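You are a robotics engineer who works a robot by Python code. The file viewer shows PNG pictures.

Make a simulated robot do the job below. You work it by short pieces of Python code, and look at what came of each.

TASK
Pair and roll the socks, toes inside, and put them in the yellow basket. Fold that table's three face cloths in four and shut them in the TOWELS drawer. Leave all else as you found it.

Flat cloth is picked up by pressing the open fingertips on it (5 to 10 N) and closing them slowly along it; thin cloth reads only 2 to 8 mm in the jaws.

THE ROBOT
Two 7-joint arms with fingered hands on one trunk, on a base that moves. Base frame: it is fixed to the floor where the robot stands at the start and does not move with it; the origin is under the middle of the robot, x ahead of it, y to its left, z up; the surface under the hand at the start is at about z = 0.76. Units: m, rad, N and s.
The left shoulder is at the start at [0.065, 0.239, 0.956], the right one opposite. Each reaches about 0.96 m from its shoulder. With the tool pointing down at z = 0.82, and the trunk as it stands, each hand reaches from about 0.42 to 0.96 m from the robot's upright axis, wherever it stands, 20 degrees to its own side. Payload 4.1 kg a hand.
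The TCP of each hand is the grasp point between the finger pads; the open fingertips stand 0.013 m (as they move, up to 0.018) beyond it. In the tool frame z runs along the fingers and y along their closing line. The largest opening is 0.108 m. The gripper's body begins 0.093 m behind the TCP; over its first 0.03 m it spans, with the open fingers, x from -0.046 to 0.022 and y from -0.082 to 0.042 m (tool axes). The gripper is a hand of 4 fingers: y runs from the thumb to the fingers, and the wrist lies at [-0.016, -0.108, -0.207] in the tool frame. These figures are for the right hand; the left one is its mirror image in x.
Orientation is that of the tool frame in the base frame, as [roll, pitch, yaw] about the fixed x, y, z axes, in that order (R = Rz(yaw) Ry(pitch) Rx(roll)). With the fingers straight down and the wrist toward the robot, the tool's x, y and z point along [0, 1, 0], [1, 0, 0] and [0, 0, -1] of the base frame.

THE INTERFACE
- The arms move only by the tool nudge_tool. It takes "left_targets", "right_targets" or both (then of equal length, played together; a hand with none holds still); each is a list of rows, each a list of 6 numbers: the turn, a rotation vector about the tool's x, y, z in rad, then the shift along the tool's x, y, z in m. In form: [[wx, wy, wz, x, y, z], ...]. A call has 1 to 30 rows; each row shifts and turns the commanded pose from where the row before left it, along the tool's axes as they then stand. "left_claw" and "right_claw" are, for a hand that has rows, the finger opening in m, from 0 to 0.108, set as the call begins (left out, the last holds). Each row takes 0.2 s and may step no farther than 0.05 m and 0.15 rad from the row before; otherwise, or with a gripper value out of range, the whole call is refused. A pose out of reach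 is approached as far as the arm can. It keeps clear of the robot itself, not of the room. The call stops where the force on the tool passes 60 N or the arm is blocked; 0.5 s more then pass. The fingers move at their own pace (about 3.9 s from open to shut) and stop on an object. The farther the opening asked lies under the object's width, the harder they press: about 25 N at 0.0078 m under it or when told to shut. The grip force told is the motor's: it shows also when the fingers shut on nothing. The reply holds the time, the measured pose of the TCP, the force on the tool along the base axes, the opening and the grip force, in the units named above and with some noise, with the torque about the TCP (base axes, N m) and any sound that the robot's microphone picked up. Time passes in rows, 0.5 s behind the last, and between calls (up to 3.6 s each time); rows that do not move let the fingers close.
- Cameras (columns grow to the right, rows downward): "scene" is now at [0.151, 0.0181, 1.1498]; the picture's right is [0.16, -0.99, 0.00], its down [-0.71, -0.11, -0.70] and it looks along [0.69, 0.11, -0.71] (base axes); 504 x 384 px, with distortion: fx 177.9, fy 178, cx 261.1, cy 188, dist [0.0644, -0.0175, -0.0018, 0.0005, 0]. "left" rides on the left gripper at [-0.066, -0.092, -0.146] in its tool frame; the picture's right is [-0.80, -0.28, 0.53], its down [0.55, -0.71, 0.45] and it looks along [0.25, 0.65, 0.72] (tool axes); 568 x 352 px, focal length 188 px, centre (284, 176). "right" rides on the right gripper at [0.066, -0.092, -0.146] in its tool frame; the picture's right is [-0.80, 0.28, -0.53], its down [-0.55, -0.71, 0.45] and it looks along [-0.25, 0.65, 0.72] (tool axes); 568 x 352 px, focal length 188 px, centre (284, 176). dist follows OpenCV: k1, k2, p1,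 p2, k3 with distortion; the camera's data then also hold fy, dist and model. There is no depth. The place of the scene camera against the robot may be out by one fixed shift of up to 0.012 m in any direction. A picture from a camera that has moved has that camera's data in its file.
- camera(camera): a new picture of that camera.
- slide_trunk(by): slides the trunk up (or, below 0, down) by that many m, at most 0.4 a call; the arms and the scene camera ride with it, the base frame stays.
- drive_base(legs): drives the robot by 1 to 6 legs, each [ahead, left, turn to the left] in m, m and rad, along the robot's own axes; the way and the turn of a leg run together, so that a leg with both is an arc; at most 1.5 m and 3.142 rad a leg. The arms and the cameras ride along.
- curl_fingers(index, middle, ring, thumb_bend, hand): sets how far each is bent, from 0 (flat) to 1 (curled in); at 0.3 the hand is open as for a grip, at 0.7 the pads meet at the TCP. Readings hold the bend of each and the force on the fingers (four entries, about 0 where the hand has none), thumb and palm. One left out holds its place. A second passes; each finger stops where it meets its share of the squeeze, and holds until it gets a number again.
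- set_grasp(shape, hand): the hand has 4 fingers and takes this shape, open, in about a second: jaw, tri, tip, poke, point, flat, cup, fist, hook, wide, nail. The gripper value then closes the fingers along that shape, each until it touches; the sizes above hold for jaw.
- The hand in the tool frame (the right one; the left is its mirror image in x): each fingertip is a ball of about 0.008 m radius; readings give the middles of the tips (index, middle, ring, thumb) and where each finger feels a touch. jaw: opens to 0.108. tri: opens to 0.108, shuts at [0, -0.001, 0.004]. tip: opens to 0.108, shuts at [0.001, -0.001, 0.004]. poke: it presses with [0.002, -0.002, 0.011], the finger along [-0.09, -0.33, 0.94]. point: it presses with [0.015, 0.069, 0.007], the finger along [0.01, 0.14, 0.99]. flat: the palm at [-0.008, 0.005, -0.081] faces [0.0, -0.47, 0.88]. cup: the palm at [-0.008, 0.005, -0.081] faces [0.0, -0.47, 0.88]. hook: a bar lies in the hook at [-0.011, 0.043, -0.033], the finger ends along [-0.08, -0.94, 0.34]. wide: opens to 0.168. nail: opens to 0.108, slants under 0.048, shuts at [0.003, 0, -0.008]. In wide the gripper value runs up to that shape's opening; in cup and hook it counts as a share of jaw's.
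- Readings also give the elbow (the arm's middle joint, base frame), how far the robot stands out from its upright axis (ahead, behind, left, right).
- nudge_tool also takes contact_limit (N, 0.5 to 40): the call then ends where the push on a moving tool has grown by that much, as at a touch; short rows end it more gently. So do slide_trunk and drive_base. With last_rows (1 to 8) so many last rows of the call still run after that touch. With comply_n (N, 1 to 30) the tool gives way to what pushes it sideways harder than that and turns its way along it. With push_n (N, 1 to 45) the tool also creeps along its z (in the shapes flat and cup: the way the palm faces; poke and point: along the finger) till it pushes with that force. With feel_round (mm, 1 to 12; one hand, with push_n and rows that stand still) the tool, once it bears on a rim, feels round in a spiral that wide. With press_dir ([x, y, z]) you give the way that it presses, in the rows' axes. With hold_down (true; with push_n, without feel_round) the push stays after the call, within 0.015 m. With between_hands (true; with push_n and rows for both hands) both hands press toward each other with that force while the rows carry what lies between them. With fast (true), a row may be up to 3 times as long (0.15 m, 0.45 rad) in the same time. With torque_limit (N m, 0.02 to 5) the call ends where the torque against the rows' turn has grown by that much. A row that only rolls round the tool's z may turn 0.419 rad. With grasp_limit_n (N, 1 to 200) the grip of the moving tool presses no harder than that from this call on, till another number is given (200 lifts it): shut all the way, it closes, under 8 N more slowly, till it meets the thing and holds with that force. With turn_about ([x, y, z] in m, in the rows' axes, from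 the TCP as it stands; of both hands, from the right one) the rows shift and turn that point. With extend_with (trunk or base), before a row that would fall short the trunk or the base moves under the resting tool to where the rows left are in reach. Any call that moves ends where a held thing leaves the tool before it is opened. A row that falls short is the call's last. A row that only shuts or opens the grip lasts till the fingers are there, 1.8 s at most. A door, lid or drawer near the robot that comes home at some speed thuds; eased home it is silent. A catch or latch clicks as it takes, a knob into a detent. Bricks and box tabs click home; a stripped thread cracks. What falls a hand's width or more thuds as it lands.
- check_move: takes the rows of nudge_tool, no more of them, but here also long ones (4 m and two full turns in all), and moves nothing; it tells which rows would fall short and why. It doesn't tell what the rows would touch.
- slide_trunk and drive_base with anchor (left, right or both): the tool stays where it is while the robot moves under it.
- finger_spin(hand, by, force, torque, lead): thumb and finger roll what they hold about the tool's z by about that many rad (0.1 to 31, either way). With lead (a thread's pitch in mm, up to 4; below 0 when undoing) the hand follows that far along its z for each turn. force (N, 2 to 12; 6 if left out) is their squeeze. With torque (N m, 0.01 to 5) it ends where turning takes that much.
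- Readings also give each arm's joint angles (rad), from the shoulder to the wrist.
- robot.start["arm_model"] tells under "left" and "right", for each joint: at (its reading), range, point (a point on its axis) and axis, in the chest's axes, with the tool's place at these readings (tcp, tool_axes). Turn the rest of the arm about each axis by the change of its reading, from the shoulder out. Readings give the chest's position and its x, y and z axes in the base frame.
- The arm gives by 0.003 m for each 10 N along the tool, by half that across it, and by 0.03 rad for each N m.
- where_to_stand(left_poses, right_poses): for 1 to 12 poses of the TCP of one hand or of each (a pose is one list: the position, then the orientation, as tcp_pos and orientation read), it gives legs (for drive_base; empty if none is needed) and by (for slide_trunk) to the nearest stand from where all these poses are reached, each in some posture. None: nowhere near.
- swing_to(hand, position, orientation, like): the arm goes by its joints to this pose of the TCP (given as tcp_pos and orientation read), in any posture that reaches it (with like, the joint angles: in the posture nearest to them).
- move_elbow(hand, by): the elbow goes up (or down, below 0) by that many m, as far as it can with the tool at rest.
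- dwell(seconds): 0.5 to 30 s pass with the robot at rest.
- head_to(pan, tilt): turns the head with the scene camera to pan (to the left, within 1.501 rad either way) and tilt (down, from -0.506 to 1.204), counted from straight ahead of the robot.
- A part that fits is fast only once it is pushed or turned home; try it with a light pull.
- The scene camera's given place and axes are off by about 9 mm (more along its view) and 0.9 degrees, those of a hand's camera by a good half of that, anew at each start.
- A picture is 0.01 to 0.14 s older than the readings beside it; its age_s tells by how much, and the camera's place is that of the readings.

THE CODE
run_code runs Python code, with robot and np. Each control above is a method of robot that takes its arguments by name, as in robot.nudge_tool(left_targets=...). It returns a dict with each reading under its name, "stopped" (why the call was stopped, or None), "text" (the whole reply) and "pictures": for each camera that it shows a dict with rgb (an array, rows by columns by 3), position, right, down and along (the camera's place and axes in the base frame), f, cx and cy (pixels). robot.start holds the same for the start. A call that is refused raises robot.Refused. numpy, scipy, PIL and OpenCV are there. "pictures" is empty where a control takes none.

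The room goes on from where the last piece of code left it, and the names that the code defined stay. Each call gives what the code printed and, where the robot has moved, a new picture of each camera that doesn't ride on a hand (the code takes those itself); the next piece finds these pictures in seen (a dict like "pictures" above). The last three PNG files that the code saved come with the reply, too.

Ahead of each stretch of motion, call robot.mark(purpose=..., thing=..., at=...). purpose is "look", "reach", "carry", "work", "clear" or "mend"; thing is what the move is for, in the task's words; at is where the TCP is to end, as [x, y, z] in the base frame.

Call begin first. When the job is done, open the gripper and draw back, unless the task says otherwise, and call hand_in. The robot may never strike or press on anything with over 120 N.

Request:
begin()

```text
The code runs in /workdir/runs/start0.
time_s: 0.0
left_tcp_pos: [0.4313, 0.5177, 0.8881]
left_orientation: [-3.14, 0.002, 1.569]
left_wrist_force: [0.0, 0.0, 0.0]
left_torque: [0.0, 0.0, 0.0]
left_opening: 0.1076
left_grasp_force: 0.1
left_shape: jaw
left_bend: [0.3, 0.3, 0.3, 0.3]
left_finger forces: [0.0, 0.1, 0.0, 0.0, 0.0, 0.0]
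left_fingertips: [[-0.0093, 0.0605, 0.0039], [0.0102, 0.0618, 0.004], [0.028, 0.0622, 0.0004], [0.0073, -0.0608, 0.0024]]
left_joint angles: [-0.241, 1.382, 0.785, 2.304, 1.456, -1.55, 0.539]
left_elbow: [0.048, 0.62, 0.905]
right_tcp_pos: [0.6712, 0.0605, 0.8874]
right_orientation: [-3.14, -0.002, 1.571]
right_wrist_force: [0.0, 0.0, 0.0]
right_torque: [0.0, 0.0, 0.0]
right_opening: 0.1079
right_grasp_force: 0.0
right_shape: jaw
right_bend: [0.3, 0.3, 0.3, 0.3]
right_finger forces: [0.0, 0.0, 0.0, 0.0, 0.1, 0.1]
right_fingertips: [[0.0089, 0.0613, 0.0041], [-0.0097, 0.0627, 0.0042], [-0.0281, 0.0618, 0.0007], [-0.0079, -0.0614, 0.002]]
right_joint angles: [1.756, 0.56, -1.216, 1.368, -1.943, 1.468, -1.958]
right_elbow: [0.46, -0.275, 1.078]
trunk travel left (down, up): [-0.462, 0.478]
robot x, y, heading: [-0.0013, -0.0025, 0.0]
stands out: [0.75, 0.29, 0.7, 0.34]
chest position: [0.0032, 0.002, 0.9552]
chest axes: [[1.0, 0.0, -0.0034], [0.0, 1.0, -0.0021], [0.0034, 0.0021, 1.0]]
head pan, tilt: [0.161, 0.792]
at 0 s; pictures: scene
```

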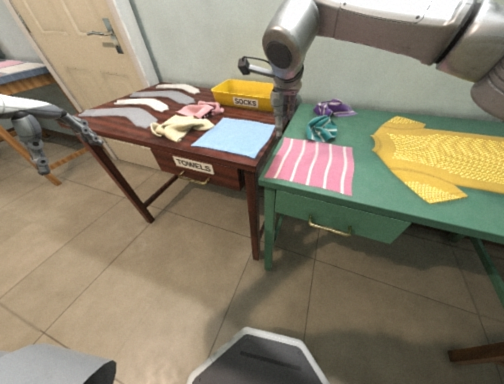

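```python
import numpy as np, cv2, json
from PIL import Image
st=robot.start
print(st.keys())
for k,v in st.items():
    if k not in('pictures','text'): print(k, v)
p=st['pictures']['scene']
print({k:v for k,v in p.items() if k!='rgb'})
def save(p,name,s=3,box=None):
    im=p['rgb'] if isinstance(p,dict) else p
    if box is not None: im=im[box[1]:box[3],box[0]:box[2]]
    Image.fromarray(cv2.resize(im,None,fx=s,fy=s,interpolation=cv2.INTER_CUBIC)).save(name)
save(p,'s0.png',3)
for c in('left','right'):
    r=robot.camera(camera=c)
    print(r['text'])
    save(r['pictures'][c],c+'.png',2)
```

```text
dict_keys(['stopped', 'text', 'time_s', 'left_tcp_pos', 'left_orientation', 'left_wrist_force', 'left_torque', 'left_opening', 'left_grasp_force', 'left_shape', 'left_bend', 'left_finger forces', 'left_fingertips', 'left_joint angles', 'left_elbow', 'right_tcp_pos', 'right_orientation', 'right_wrist_force', 'right_torque', 'right_opening', 'right_grasp_force', 'right_shape', 'right_bend', 'right_finger forces', 'right_fingertips', 'right_joint angles', 'right_elbow', 'trunk travel left (down, up)', 'robot x, y, heading', 'stands out', 'chest position', 'chest axes', 'head pan, tilt', 'pictures', 'arm_model'])
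stopped None
time_s 0.0
left_tcp_pos [0.4313, 0.5177, 0.8881]
left_orientation [-3.14, 0.002, 1.569]
left_wrist_force [0.0, 0.0, 0.0]
left_torque [0.0, 0.0, 0.0]
left_opening 0.1076
left_grasp_force 0.1
left_shape jaw
left_bend [0.3, 0.3, 0.3, 0.3]
left_finger forces [0.0, 0.1, 0.0, 0.0, 0.0, 0.0]
left_fingertips [[-0.0093, 0.0605, 0.0039], [0.0102, 0.0618, 0.004], [0.028, 0.0622, 0.0004], [0.0073, -0.0608, 0.0024]]
left_joint angles [-0.241, 1.382, 0.785, 2.304, 1.456, -1.55, 0.539]
left_elbow [0.048, 0.62, 0.905]
right_tcp_pos [0.6712, 0.0605, 0.8874]
right_orientation [-3.14, -0.002, 1.571]
right_wrist_force [0.0, 0.0, 0.0]
right_torque [0.0, 0.0, 0.0]
right_opening 0.1079
right_grasp_force 0.0
right_shape jaw
right_bend [0.3, 0.3, 0.3, 0.3]
right_finger forces [0.0, 0.0, 0.0, 0.0, 0.1, 0.1]
right_fingertips [[0.0089, 0.0613, 0.0041], [-0.0097, 0.0627, 0.0042], [-0.0281, 0.0618, 0.0007], [-0.0079, -0.0614, 0.002]]
right_joint angles [1.756, 0.56, -1.216, 1.368, -1.943, 1.468, -1.958]
right_elbow [0.46, -0.275, 1.078]
trunk travel left (down, up) [-0.462, 0.478]
robot x, y, heading [-0.0013, -0.0025, 0.0]
stands out [0.75, 0.29, 0.7, 0.34]
chest position [0.0032, 0.002, 0.9552]
chest axes [[1.0, 0.0, -0.0034], [0.0, 1.0, -0.0021], [0.0034, 0.0021, 1.0]]
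head pan, tilt [0.161, 0.792]
arm_model {'left': {'at': [-0.24016, 1.38143, 0.7854, 2.30453, 1.45578, -1.55055, 0.53983], 'range': [[-1.15192, 2.96706], [-0.40143, 2.56563], [-2.56563, 2.56563], [0.03491, 2.51327], [-2.86234, 2.86234], [-2.00713, 2.00713], [-3.00197, 3.00197]], 'point': [[0.0668, 0.1636, 0.0009], [0.0616, 0.237, 0.0016], [0.0488, 0.3494, -0.0183], [0.0453, 0.6176, -0.0485], [0.1336, 0.5899, 0.0115], [0.316, 0.5298, 0.1448], [0.3493, 0.5299, 0.101]], 'axis': [[0.001, -0.9547, -0.2975], [0.9721, 0.0708, -0.2238], [0.1112, -0.9785, 0.1736], [0.5412, -0.0869, -0.8364], [-0.6935, 0.5164, -0.5024], [-0.4103, -0.8563, -0.3138], [-0.6061, -0.001, 0.7954]], 'slides': [False, False, False, False, False, False, False], 'tcp': [0.4253, 0.514, -0.0617], 'tool_axes': [[0.0017, 1.0, 0.0026], [1.0, -0.0017, 0.0054], [0.0054, 0.0026, -1.0]]}, 'right': {'at': [1.75615, 0.5606, -1.21702, 1.36816, -1.94325, 1.46782, -1.95791], 'range': [[-1.15192, 2.96706], [-0.40143, 2.56563], [-2.56563, 2.56563], [0.03491, 2.51327], [-2.86234, 2.86234], [-2.00713, 2.00713], [-3.00197, 3.00197]], 'point': [[0.0668, -0.1677, 0.0002], [0.0881, -0.2337, 0.0247], [0.1971, -0.256, 0.0533], [0.4568, -0.2771, 0.1233], [0.5232, -0.1921, 0.1463], [0.5561, 0.0393, 0.1437], [0.5894, 0.0396, 0.0999]], 'axis': [[-0.001, -0.956, 0.2935], [0.1875, -0.2885, -0.939], [0.9489, -0.194, 0.2491], [-0.2639, -0.0542, 0.963], [0.3607, 0.9204, 0.1506], [-0.7372, 0.3803, -0.5585], [0.6054, 0.0047, -0.7959]], 'slides': [False, False, False, False, False, False, False], 'tcp': [0.6652, 0.0567, -0.0627], 'tool_axes': [[-0.0005, 1.0, 0.0055], [1.0, 0.0005, 0.0045], [0.0045, 0.0055, -1.0]]}}
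{'position': array([0.151 , 0.0181, 1.1498]), 'right': array([ 0.1592, -0.9872,  0.0016]), 'down': array([-0.7051, -0.1148, -0.6998]), 'along': array([ 0.691 ,  0.1103, -0.7144]), 'f': 177.9, 'cx': 261.1, 'cy': 188.0, 'fy': 178.0, 'dist': array([ 0.0644, -0.0175, -0.0018,  0.0005,  0.    ]), 'model': 'radial', 'age_s': 0.022}
taken
taken
at 0 s; pictures: s0.png, left.png, right.png
```

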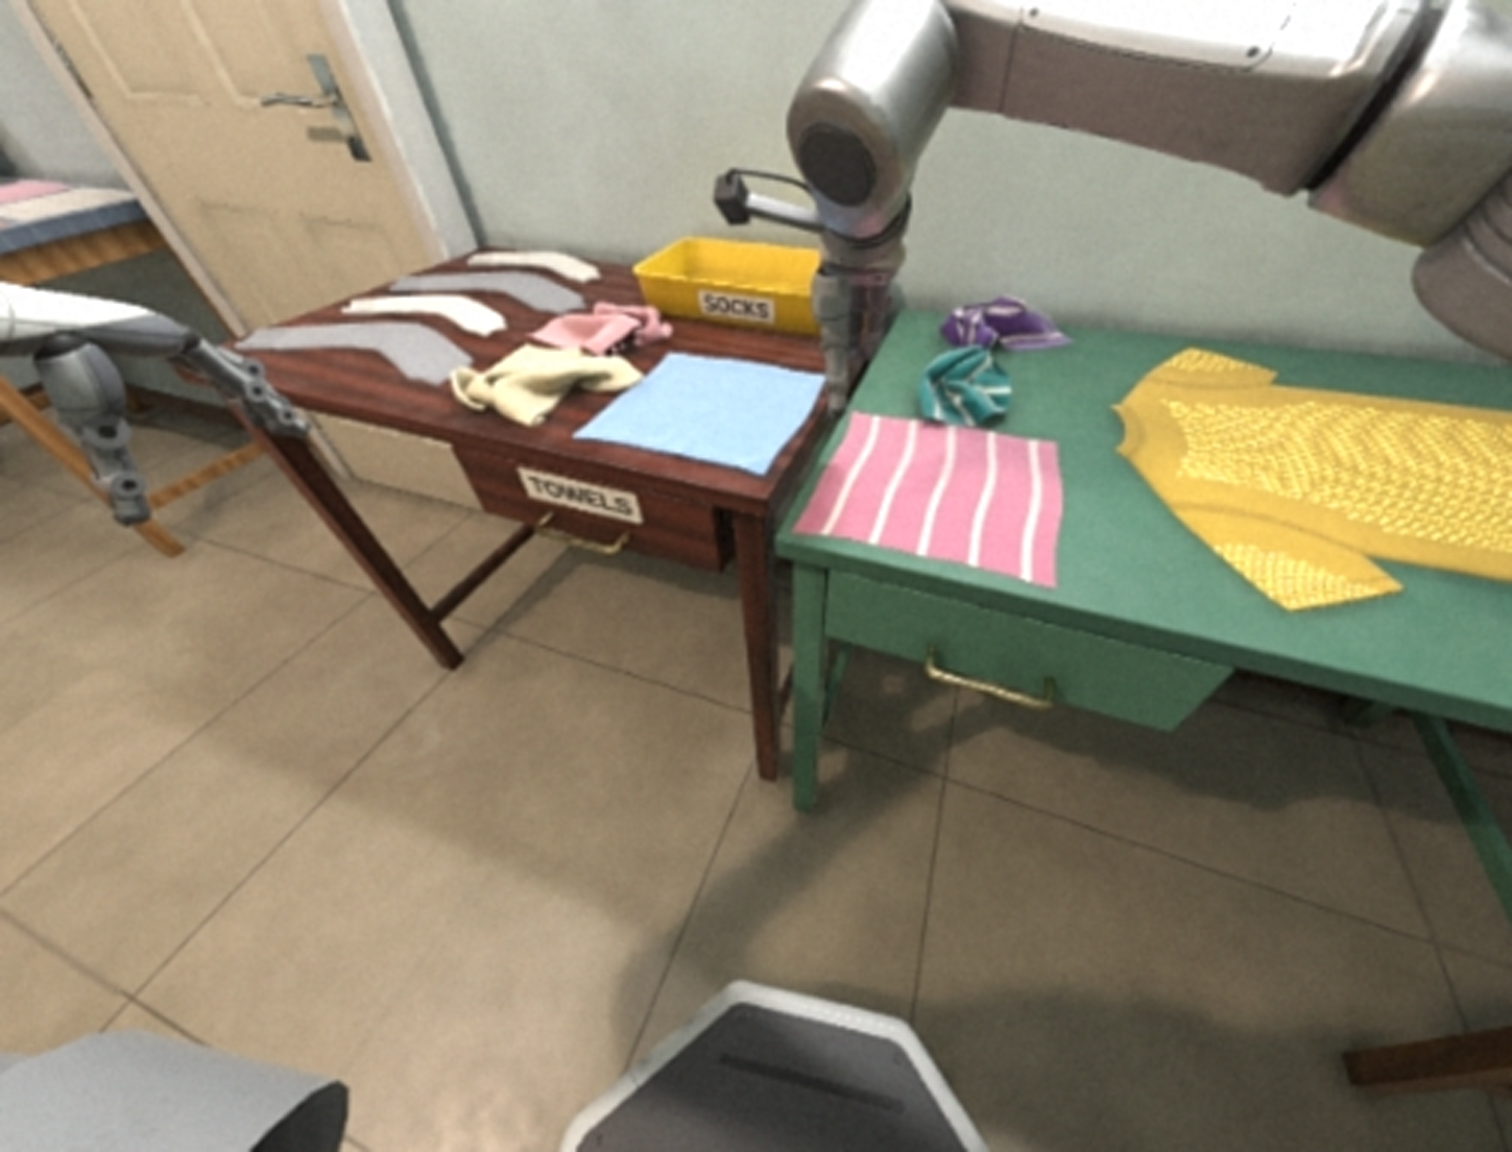

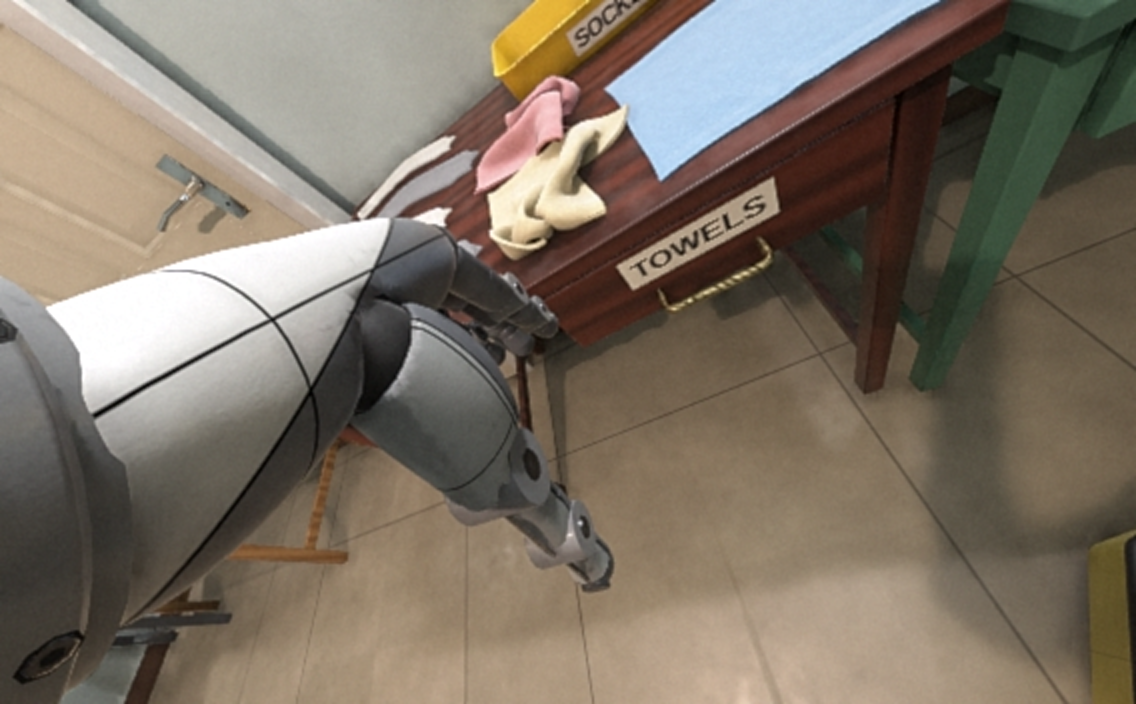

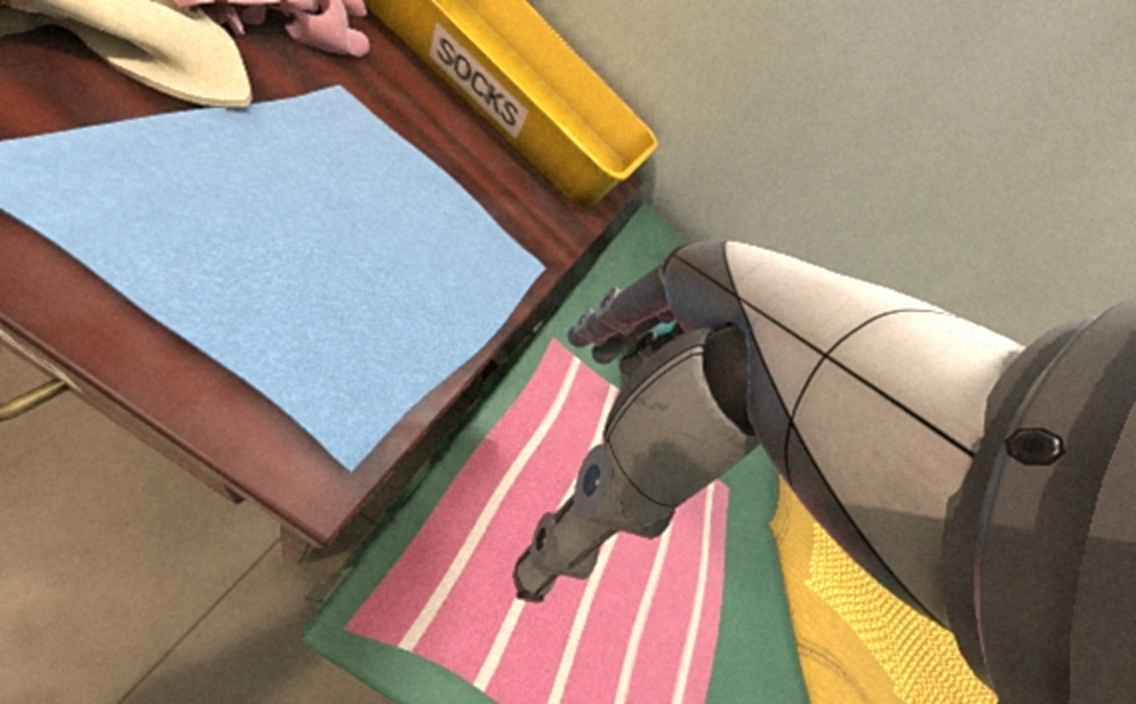

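```python
from scipy.spatial.transform import Rotation as Rot
def cam(c):
    return robot.camera(camera=c)['pictures'][c]
def ray(p,u,v):
    fx=p['f']; fy=p.get('fy',fx)
    if 'dist' in p:
        K=np.array([[fx,0,p['cx']],[0,fy,p['cy']],[0,0,1.]])
        x,y=cv2.undistortPointsIter(np.array([[[u,v]]],float),K,np.array(p['dist']),None,None,(3,50,1e-9))[0,0]
    else: x=(u-p['cx'])/fx; y=(v-p['cy'])/fy
    d=np.array(p['right'])*x+np.array(p['down'])*y+np.array(p['along'])
    return np.array(p['position']),d/np.linalg.norm(d)
def onz(p,u,v,z):
    o,d=ray(p,u,v); return o+d*(z-o[2])/d[2]
def proj(p,P):
    P=np.atleast_2d(P)-np.array(p['position'])
    X=P@np.array(p['right']);Y=P@np.array(p['down']);Z=P@np.array(p['along'])
    Z=np.where(Z<1e-3,1e-3,Z)
    x=X/Z;y=Y/Z
    if 'dist' in p:
        k1,k2,p1,p2,k3=p['dist']; r2=np.minimum(x*x+y*y,4.5)
        g=1+k1*r2+k2*r2**2+k3*r2**3
        x,y=x*g+2*p1*x*y+p2*(r2+2*x*x), y*g+p1*(r2+2*y*y)+2*p2*x*y
    return np.stack([p['f']*x+p['cx'],p.get('fy',p['f'])*y+p['cy']],1)
def tri(*obs):
    A=np.zeros((3,3));b=np.zeros(3);rs=[]
    for p,u,v in obs:
        o,d=ray(p,u,v);M=np.eye(3)-np.outer(d,d);A+=M;b+=M@o;rs.append((o,M))
    X=np.linalg.solve(A,b)
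    return X.round(4),[round(float(np.linalg.norm(M@(X-o))),4) for o,M in rs]
S0=st['pictures']['scene'];L0=cam('left');R0=cam('right')
def s3(u,v,s=3): return ((u+.5)/s-.5,(v+.5)/s-.5)
print('blue near right',tri((S0,*s3(765,474)),(R0,*s3(352,471,2))))
print('blue far left',tri((S0,*s3(669,353)),(R0,*s3(340,86,2)),(L0,*s3(605,89,2))))
print('blue near left',tri((S0,*s3(574,436)),(L0,*s3(661,180,2))))
print('table corner',tri((S0,*s3(768,503)),(R0,*s3(326,543,2))))
print('green corner',tri((S0,*s3(777,540)),(R0,*s3(304,636,2))))
print('pink corner',tri((S0,*s3(793,531)),(R0,*s3(344,630,2))))
print('pink corner2',tri((S0,*s3(855,412)),(R0,*s3(553,338,2))))
print('handle l',tri((S0,*s3(538,532)),(L0,*s3(670,308,2))))
print('handle r',tri((S0,*s3(612,551)),(L0,*s3(770,262,2))))
print('basket l',tri((S0,*s3(634,268)),(L0,*s3(495,75,2))))
print('leg',tri((S0,*s3(768,778)),(L0,*s3(870,390,2))))
for c in (L0,R0): print({k:v for k,v in c.items() if k!='rgb'})
```

```text
blue near right (array([0.6366, 0.1256, 0.7893]), [0.0076, 0.0076])
blue far left (array([0.9235, 0.334 , 0.7858]), [0.0125, 0.0102, 0.0086])
blue near left (array([0.6943, 0.3731, 0.7778]), [0.0015, 0.0015])
table corner (array([0.603 , 0.1158, 0.7755]), [0.007, 0.007])
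green corner (array([0.5652, 0.099 , 0.7568]), [0.0067, 0.0067])
pink corner (array([0.5733, 0.0832, 0.7644]), [0.0071, 0.0071])
pink corner2 (array([0.8495, 0.0377, 0.748 ]), [0.0114, 0.0114])
handle l (array([0.6424, 0.4373, 0.654 ]), [0.0029, 0.0029])
handle r (array([0.6168, 0.3218, 0.6581]), [0.001, 0.001])
basket l (array([1.148 , 0.4493, 0.8348]), [0.0089, 0.0089])
leg (array([ 0.6642,  0.1354, -0.0885]), [0.0046, 0.0046])
{'position': array([0.3389, 0.4525, 1.0345]), 'right': array([-0.2857, -0.7985, -0.5298]), 'down': array([-0.7061,  0.5493, -0.447 ]), 'along': array([ 0.648 ,  0.2464, -0.7208]), 'f': 188.5, 'cx': 284.0, 'cy': 176.0, 'age_s': 0.039}
{'position': array([0.5802, 0.1252, 1.0339]), 'right': array([ 0.2855, -0.7978,  0.5309]), 'down': array([-0.707 , -0.5494, -0.4454]), 'along': array([ 0.647 , -0.2482, -0.7209]), 'f': 188.5, 'cx': 284.0, 'cy': 176.0, 'age_s': 0.033}
at 0 s; pictures: none, as the robot has not moved
```

```python
def topview(p,z,xr,yr,res=0.001,name=None,grid=0.1,T=None):
    # picture: up=+x, left=+y ; T maps (a,b,z)->base
    xs=np.arange(xr[1],xr[0],-res); ys=np.arange(yr[1],yr[0],-res)
    X,Y=np.meshgrid(xs,ys,indexing='ij')
    P=np.stack([X.ravel(),Y.ravel(),np.full(X.size,z)],1)
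    if T is not None: P=T(P)
    uv=proj(p,P).reshape(X.shape+(2,)).astype(np.float32)
    im=cv2.remap(np.ascontiguousarray(p['rgb']),uv[...,0],uv[...,1],cv2.INTER_CUBIC)
    if grid:
        ov=im.copy()
        for x in np.arange(np.ceil(xr[0]/grid)*grid,xr[1],grid):
            r=int(round((xr[1]-x)/res)); cv2.line(ov,(0,r),(im.shape[1],r),(0,255,255),1); cv2.putText(im,'%.2f'%x,(2,r-2),0,0.45,(0,255,0),1);cv2.putText(ov,'%.2f'%x,(2,r-2),0,0.45,(0,255,0),1)
        for y in np.arange(np.ceil(yr[0]/grid)*grid,yr[1],grid):
            c=int(round((yr[1]-y)/res)); cv2.line(ov,(c,0),(c,im.shape[0]),(0,255,255),1); cv2.putText(im,'%.2f'%y,(c+2,12),0,0.45,(0,255,0),1);cv2.putText(ov,'%.2f'%y,(c+2,12),0,0.45,(0,255,0),1)
        im=cv2.addWeighted(im,0.7,ov,0.3,0)
    if name: Image.fromarray(im).save(name)
    return im
topview(S0,0.775,(0.4,1.5),(-0.2,1.3),0.00125,'top.png');
for n,uv in dict(nr=(768,503),nl=(175,372),fl=(482,247),fr=(900,310)).items(): print(n,onz(S0,*s3(*uv),0.775))
save(S0,'z.png',7,(60,60,300,200))
```

```text
nr [0.60543277 0.10907535 0.775     ]
nl [0.74621734 0.97461135 0.775     ]
fl [1.3571464  0.87510367 0.775     ]
fr [ 1.17567276 -0.02660351  0.775     ]
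at 0 s; pictures: top.png, z.png
```

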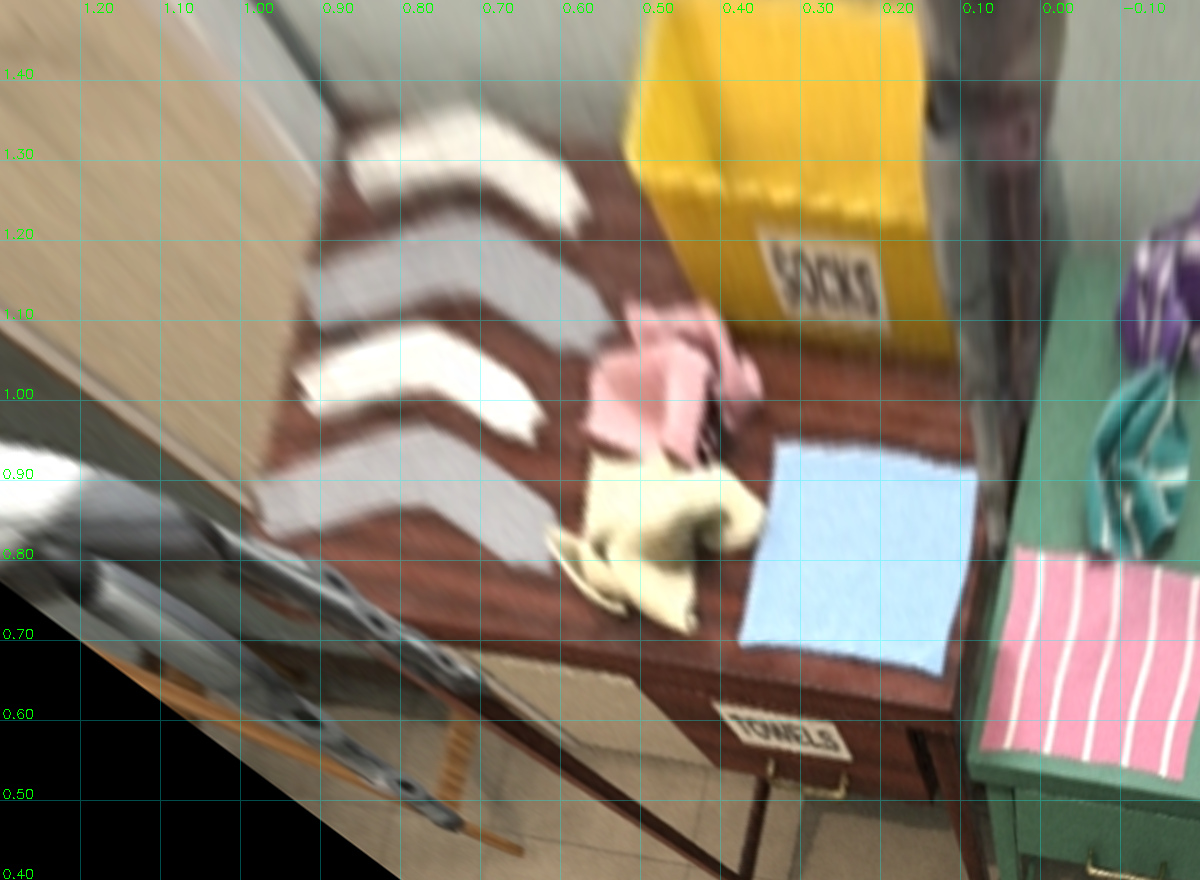

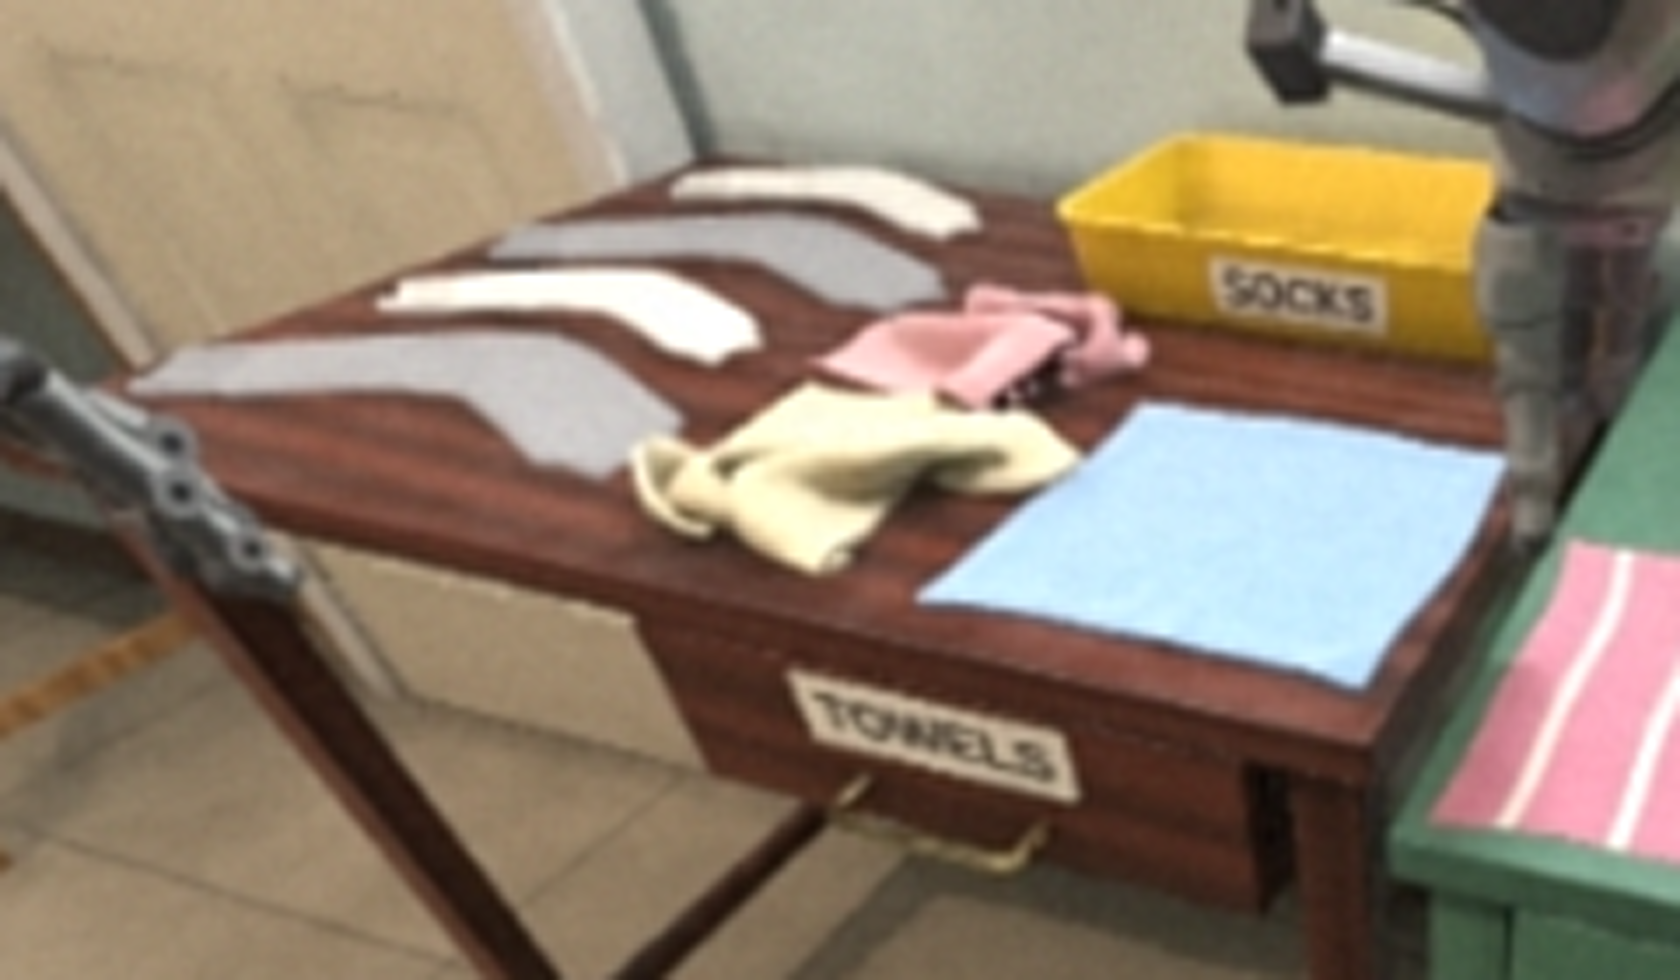

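```python
for n,uv in dict(foot=(180,550),legL=(453,665),legR=(768,778),gleg=(805,808),base=(740,985),base2=(905,1020)).items(): print(n,onz(S0,*s3(*uv),0.0).round(3))
robot.mark(purpose='look',thing='floor to the left of the table',at=[0.4313,0.5177,0.8881])
r=robot.head_to(pan=1.15,tilt=0.8)
S1=cam('scene'); save(S1,'s.png',3)
```

```text
foot [1.034 1.956 0.   ]
legL [0.784 0.957 0.   ]
legR [0.623 0.128 0.   ]
gleg [0.575 0.041 0.   ]
base [0.278 0.112 0.   ]
base2 [ 0.279 -0.16   0.   ]
at 2 s; pictures: scene, s.png
```

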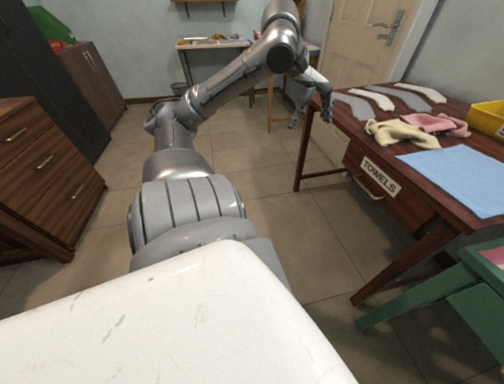

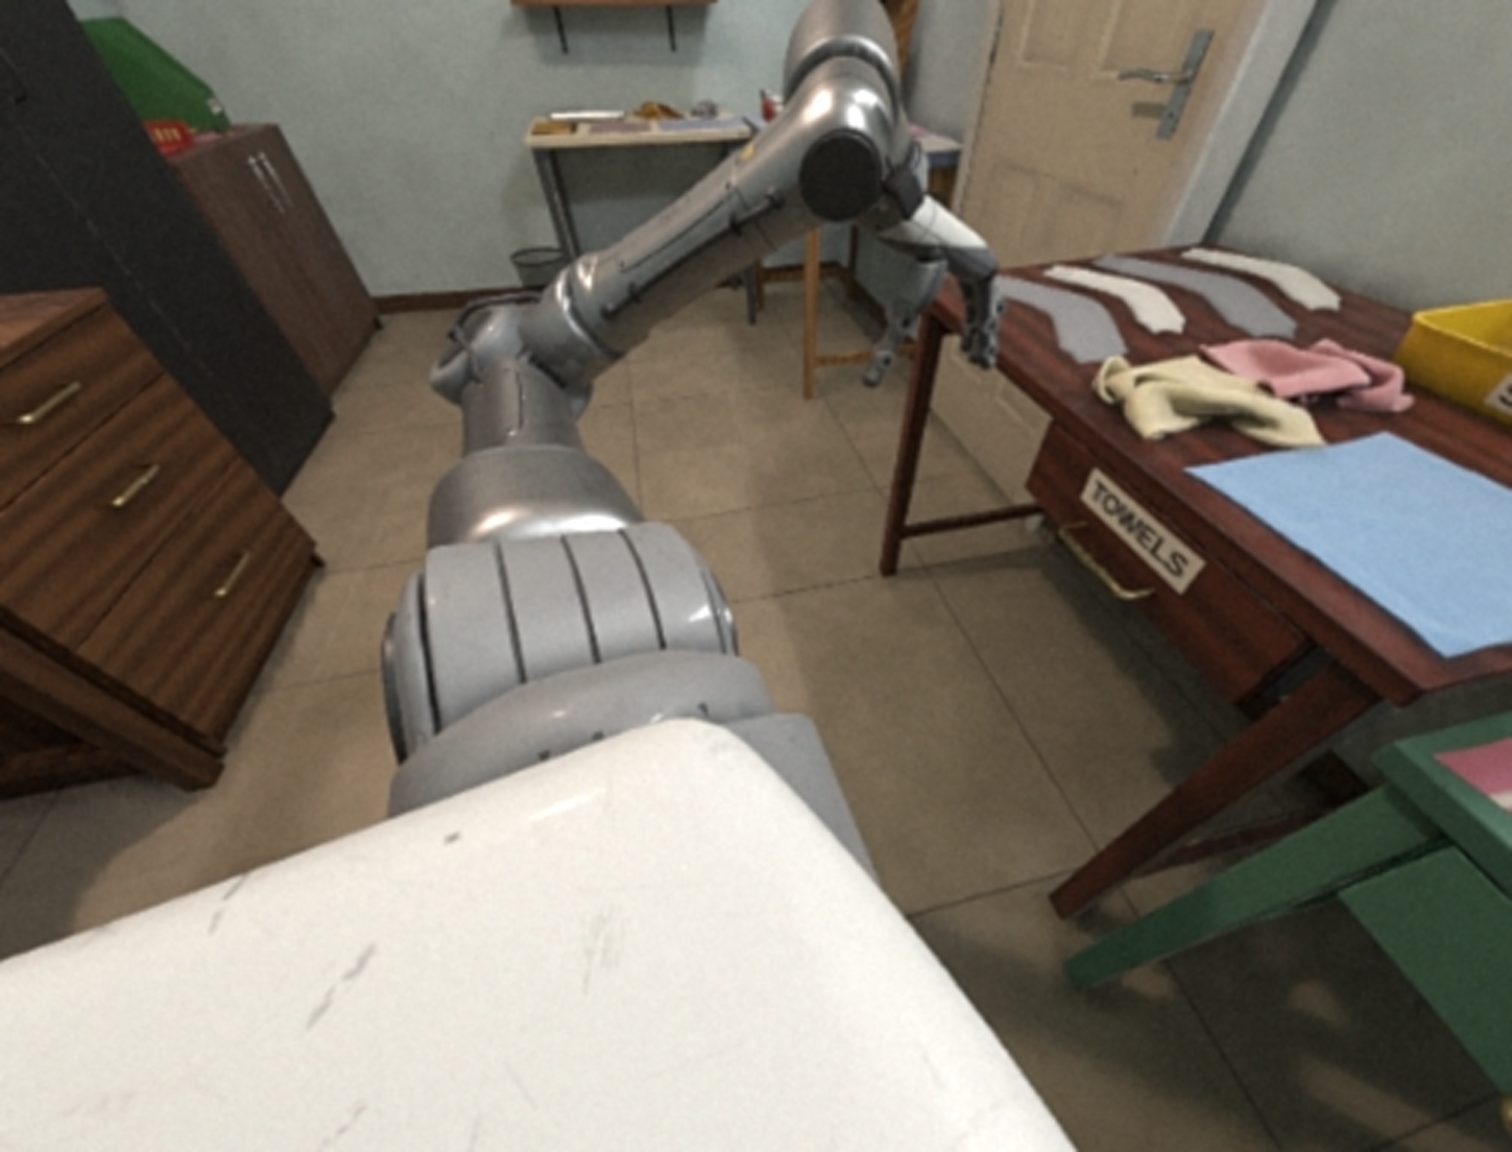

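```python
for n,uv in dict(chest1=(322,567),chest2=(215,785),dark=(333,412),legL=(888,573),legR=(1060,915),foot=(808,398)).items(): print(n,onz(S1,*s3(*uv),0.0).round(3))
print({k:v for k,v in S1.items() if k!='rgb'})
print('blue nr',onz(S1,*s3(1448,656),0.775),onz(S0,*s3(765,474),0.775))
print('blue nl',onz(S1,*s3(1184,467),0.775),onz(S0,*s3(574,436),0.775))
print('blue fl',onz(S1,*s3(1387,432),0.775),onz(S0,*s3(669,353),0.775))
print('tab nr',onz(S1,*s3(1418,690),0.775),onz(S0,*s3(768,503),0.775))
AM=st['arm_model']
def fk(side,q,full=False):
    m=AM[side];R=np.eye(3);t=np.zeros(3);pts=[];axs=[]
    for i in range(7):
        a=np.array(m['axis'][i]);a=a/np.linalg.norm(a);p=np.array(m['point'][i])
        pts.append(R@p+t);axs.append(R@a)
        Ri=Rot.from_rotvec(a*(q[i]-m['at'][i])).as_matrix()
        t=R@(p-Ri@p)+t;R=R@Ri
    P=R@np.array(m['tcp'])+t;A=R@np.array(m['tool_axes']).T
    return (P,A,np.array(pts),np.array(axs)) if full else (P,A)
for s in('left','right'):
    P,A,pts,axs=fk(s,st[s+'_joint angles'],True)
    print(s,P,A.round(3)); print('axis7 in tool',A.T@axs[6],'pt7',A.T@(pts[6]-P),'pt6',A.T@(pts[5]-P))
    print(np.linalg.norm(np.diff(pts,axis=0),axis=1))
```

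```text
chest1 [-0.674  1.64   0.   ]
chest2 [-0.79   1.008  0.   ]
dark [-0.733  2.589  0.   ]
legL [0.808 0.948 0.   ]
legR [0.638 0.103 0.   ]
foot [1.036 1.956 0.   ]
{'position': array([0.0939, 0.0918, 1.149 ]), 'right': array([ 0.9125, -0.409 , -0.0022]), 'down': array([-0.296 , -0.6567, -0.6937]), 'along': array([ 0.2823,  0.6337, -0.7203]), 'f': 177.9, 'cx': 261.1, 'cy': 188.0, 'fy': 178.0, 'dist': array([ 0.0644, -0.0175, -0.0018,  0.0005,  0.    ]), 'model': 'radial', 'age_s': 0.052}
blue nr [0.67840195 0.1119678  0.775     ] [0.65766995 0.12221499 0.775     ]
blue nl [0.71602702 0.3746216  0.775     ] [0.69564222 0.37464016 0.775     ]
blue fl [0.98107398 0.32518892 0.775     ] [0.94432102 0.32912756 0.775     ]
tab nr [0.62303492 0.10300727 0.775     ] [0.60543277 0.10907535 0.775     ]
left [ 0.42530183  0.51413768 -0.06196611] [[ 0.002  1.     0.004]
 [ 1.    -0.002  0.003]
 [ 0.003  0.004 -1.   ]]
axis7 in tool [ 3.76696352e-05 -6.01797312e-01 -7.98667805e-01] pt7 [ 0.01619382 -0.07514845 -0.16306906] pt6 [ 0.01615114 -0.10821173 -0.20704916]
[0.0735873  0.11486344 0.26991764 0.11029134 0.23377481 0.05502127]
right [ 0.6649443   0.05717807 -0.0625316 ] [[-0.001  1.     0.004]
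 [ 1.     0.001  0.006]
 [ 0.006  0.004 -1.   ]]
axis7 in tool [1.98501185e-05 6.01824393e-01 7.98654918e-01] pt7 [-0.0161678  -0.07507685 -0.16303515] pt6 [-0.01621025 -0.1081799  -0.20698665]
[0.07355229 0.11487493 0.26979492 0.11028581 0.23374159 0.055022  ]
at 2 s; pictures: none, as the robot has not moved
```

```python
def show(r,keys=None):
    ks=['stopped','time_s']
    for s in('left','right'):
        ks+=[s+'_tcp_pos',s+'_orientation',s+'_wrist_force',s+'_opening',s+'_grasp_force',s+'_joint angles']
    ks+=['robot x, y, heading','chest position']
    for k in (keys or ks): print(k,r.get(k))
robot.mark(purpose='reach',thing='socks',at=[0.97,0.73,1.09])
r=robot.slide_trunk(by=0.2)
r=robot.head_to(pan=0.0,tilt=0.9)
r=robot.drive_base(legs=[[0.237,0.80,-0.16]])
print(r['text'])
S2=cam('scene'); save(S2,'s.png',3)
R2=cam('right'); save(R2,'right.png',2)
L2=cam('left'); save(L2,'left.png',2)
```

```text
time_s: 11.5
left_tcp_pos: [0.8091, 1.2208, 1.0879]
left_orientation: [-3.14, 0.004, 1.41]
left_wrist_force: [0.5, -0.5, -1.5]
left_torque: [0.02, -0.04, 0.03]
left_opening: 0.1076
left_grasp_force: 0.1
left_shape: jaw
left_bend: [0.3, 0.3, 0.3, 0.3]
left_finger forces: [0.0, 0.1, 0.0, 0.1, 0.0, 0.0]
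left_fingertips: [[-0.0093, 0.0605, 0.0039], [0.0102, 0.0618, 0.004], [0.028, 0.0622, 0.0004], [0.0073, -0.0608, 0.0024]]
left_joint angles: [-0.241, 1.384, 0.791, 2.302, 1.463, -1.553, 0.541]
left_elbow: [0.447, 1.382, 1.105]
right_tcp_pos: [0.973, 0.7312, 1.0873]
right_orientation: [-3.138, 0.0, 1.412]
right_wrist_force: [-0.6, -2.3, -0.2]
right_torque: [0.27, -0.22, 0.11]
right_opening: 0.1079
right_grasp_force: 0.1
right_shape: jaw
right_bend: [0.3, 0.3, 0.3, 0.3]
right_finger forces: [0.1, 0.1, 0.0, 0.0, 0.0, 0.0]
right_fingertips: [[0.0089, 0.0613, 0.0041], [-0.0097, 0.0627, 0.0042], [-0.0281, 0.0618, 0.0007], [-0.0079, -0.0614, 0.002]]
right_joint angles: [1.761, 0.562, -1.22, 1.367, -1.937, 1.468, -1.96]
right_elbow: [0.711, 0.433, 1.277]
trunk travel left (down, up): [-0.66, 0.28]
robot x, y, heading: [0.3038, 0.7752, -0.158]
stands out: [0.75, 0.29, 0.7, 0.34]
chest position: [0.3048, 0.7797, 1.1533]
chest axes: [[0.9872, -0.1592, -0.0035], [0.1592, 0.9872, -0.0025], [0.0038, 0.0019, 1.0]]
head pan, tilt: [0.002, 0.899]
at 12 s; pictures: scene, s.png, right.png, left.png
```

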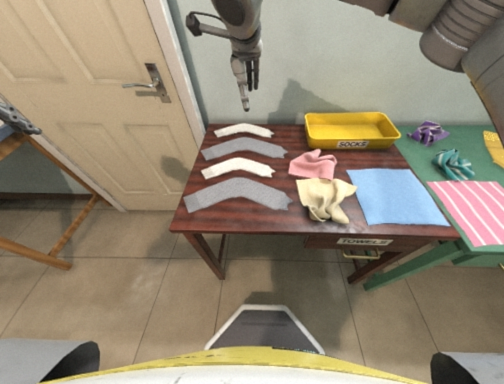

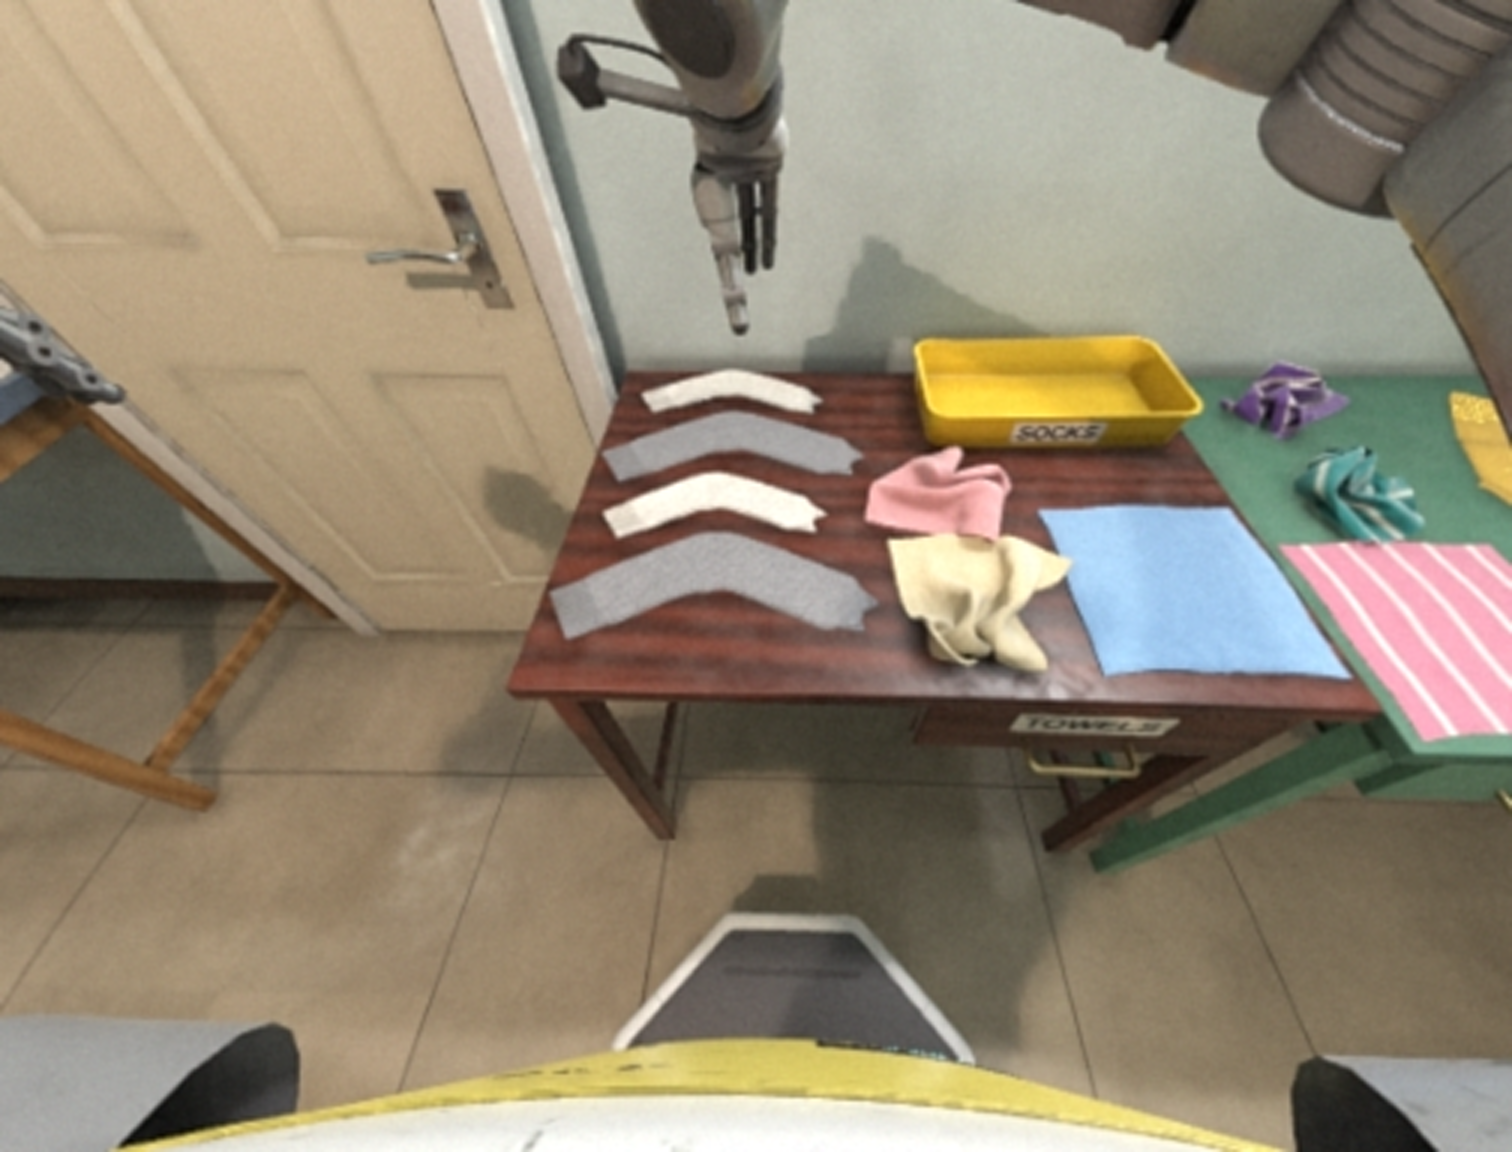

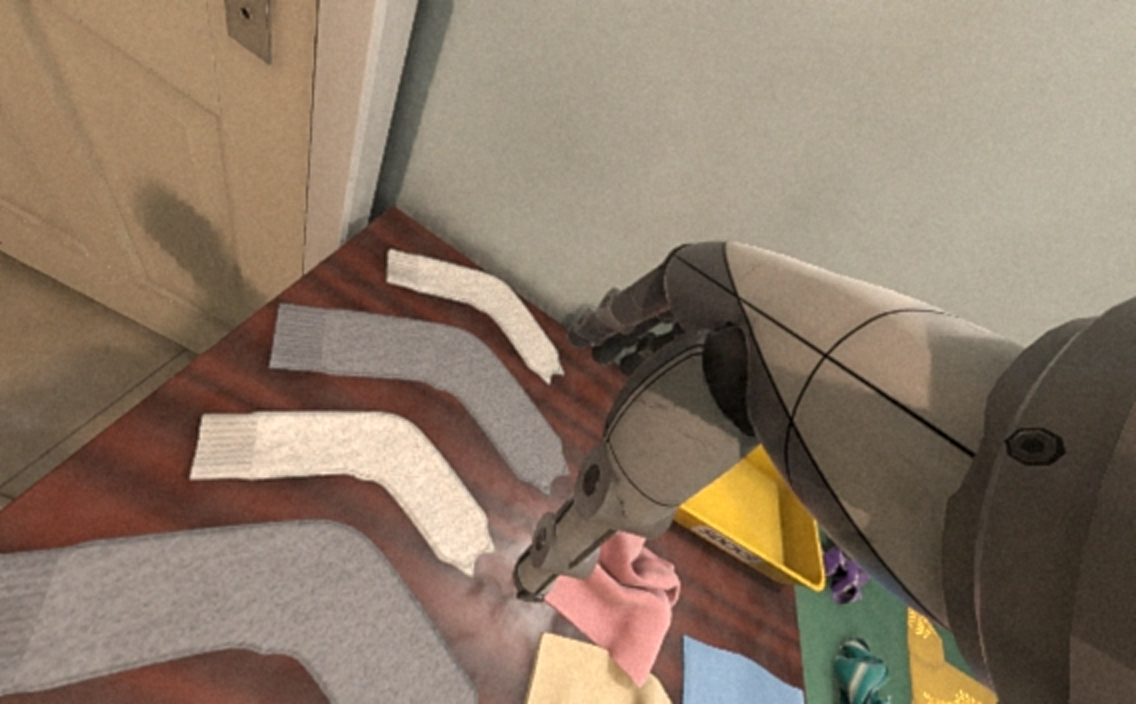

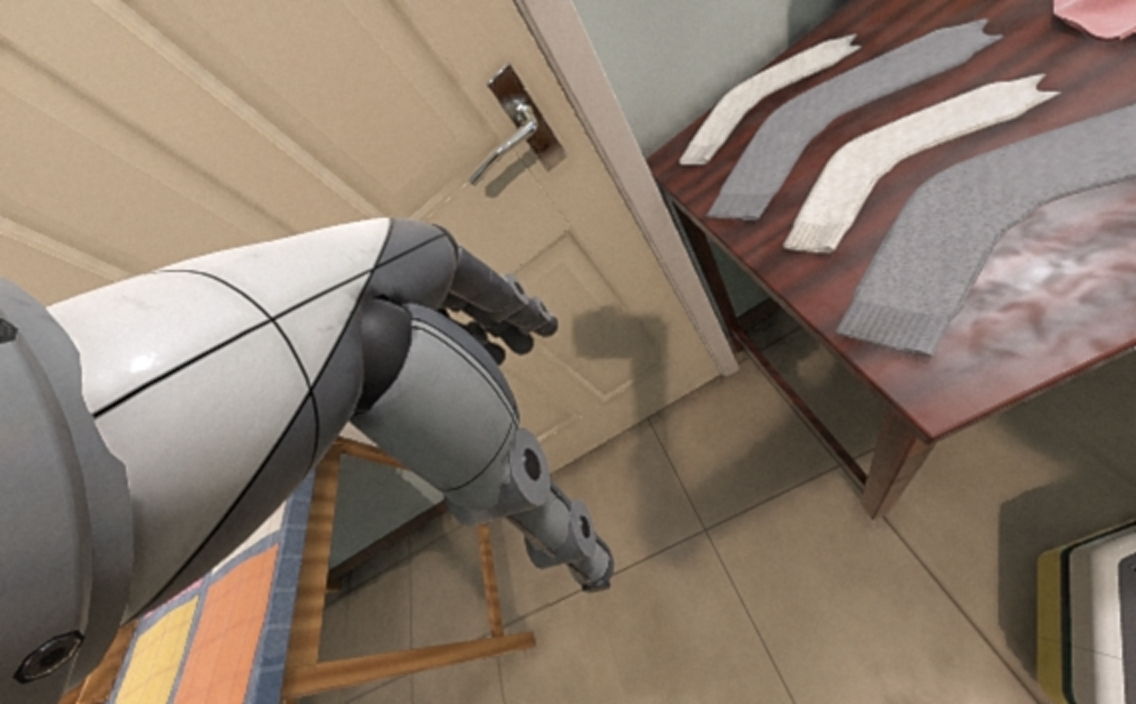

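```python
def camavg(c,n=4):
    ps=[cam(c) for _ in range(n)]
    p=dict(ps[-1]); p['rgb']=np.mean([q['rgb'].astype(np.float32) for q in ps],0).round().astype(np.uint8)
    for k in('position','right','down','along'): p[k]=np.mean([q[k] for q in ps],0)
    p['name']=c
    return p
S2=camavg('scene');R2=camavg('right');L2=camavg('left')
for p,n in((S0,'scene'),(S1,'scene'),(L0,'left'),(R0,'right')): p['name']=n
TH=-0.175; O=np.array([0.615,0.105,0.]); 
RW=Rot.from_euler('z',TH).as_matrix()
def W2B(P): return np.asarray(P,float)@RW.T+O
def B2W(P): return (np.asarray(P,float)-O)@RW
for p,n in((S2,'a'),(R2,'b'),(L2,'c')):
    topview(p,0.775,(-0.08,0.72),(-0.08,1.0),0.001,n+'.png',T=W2B)
```

```text
at 12 s; pictures: a.png, b.png, c.png
```

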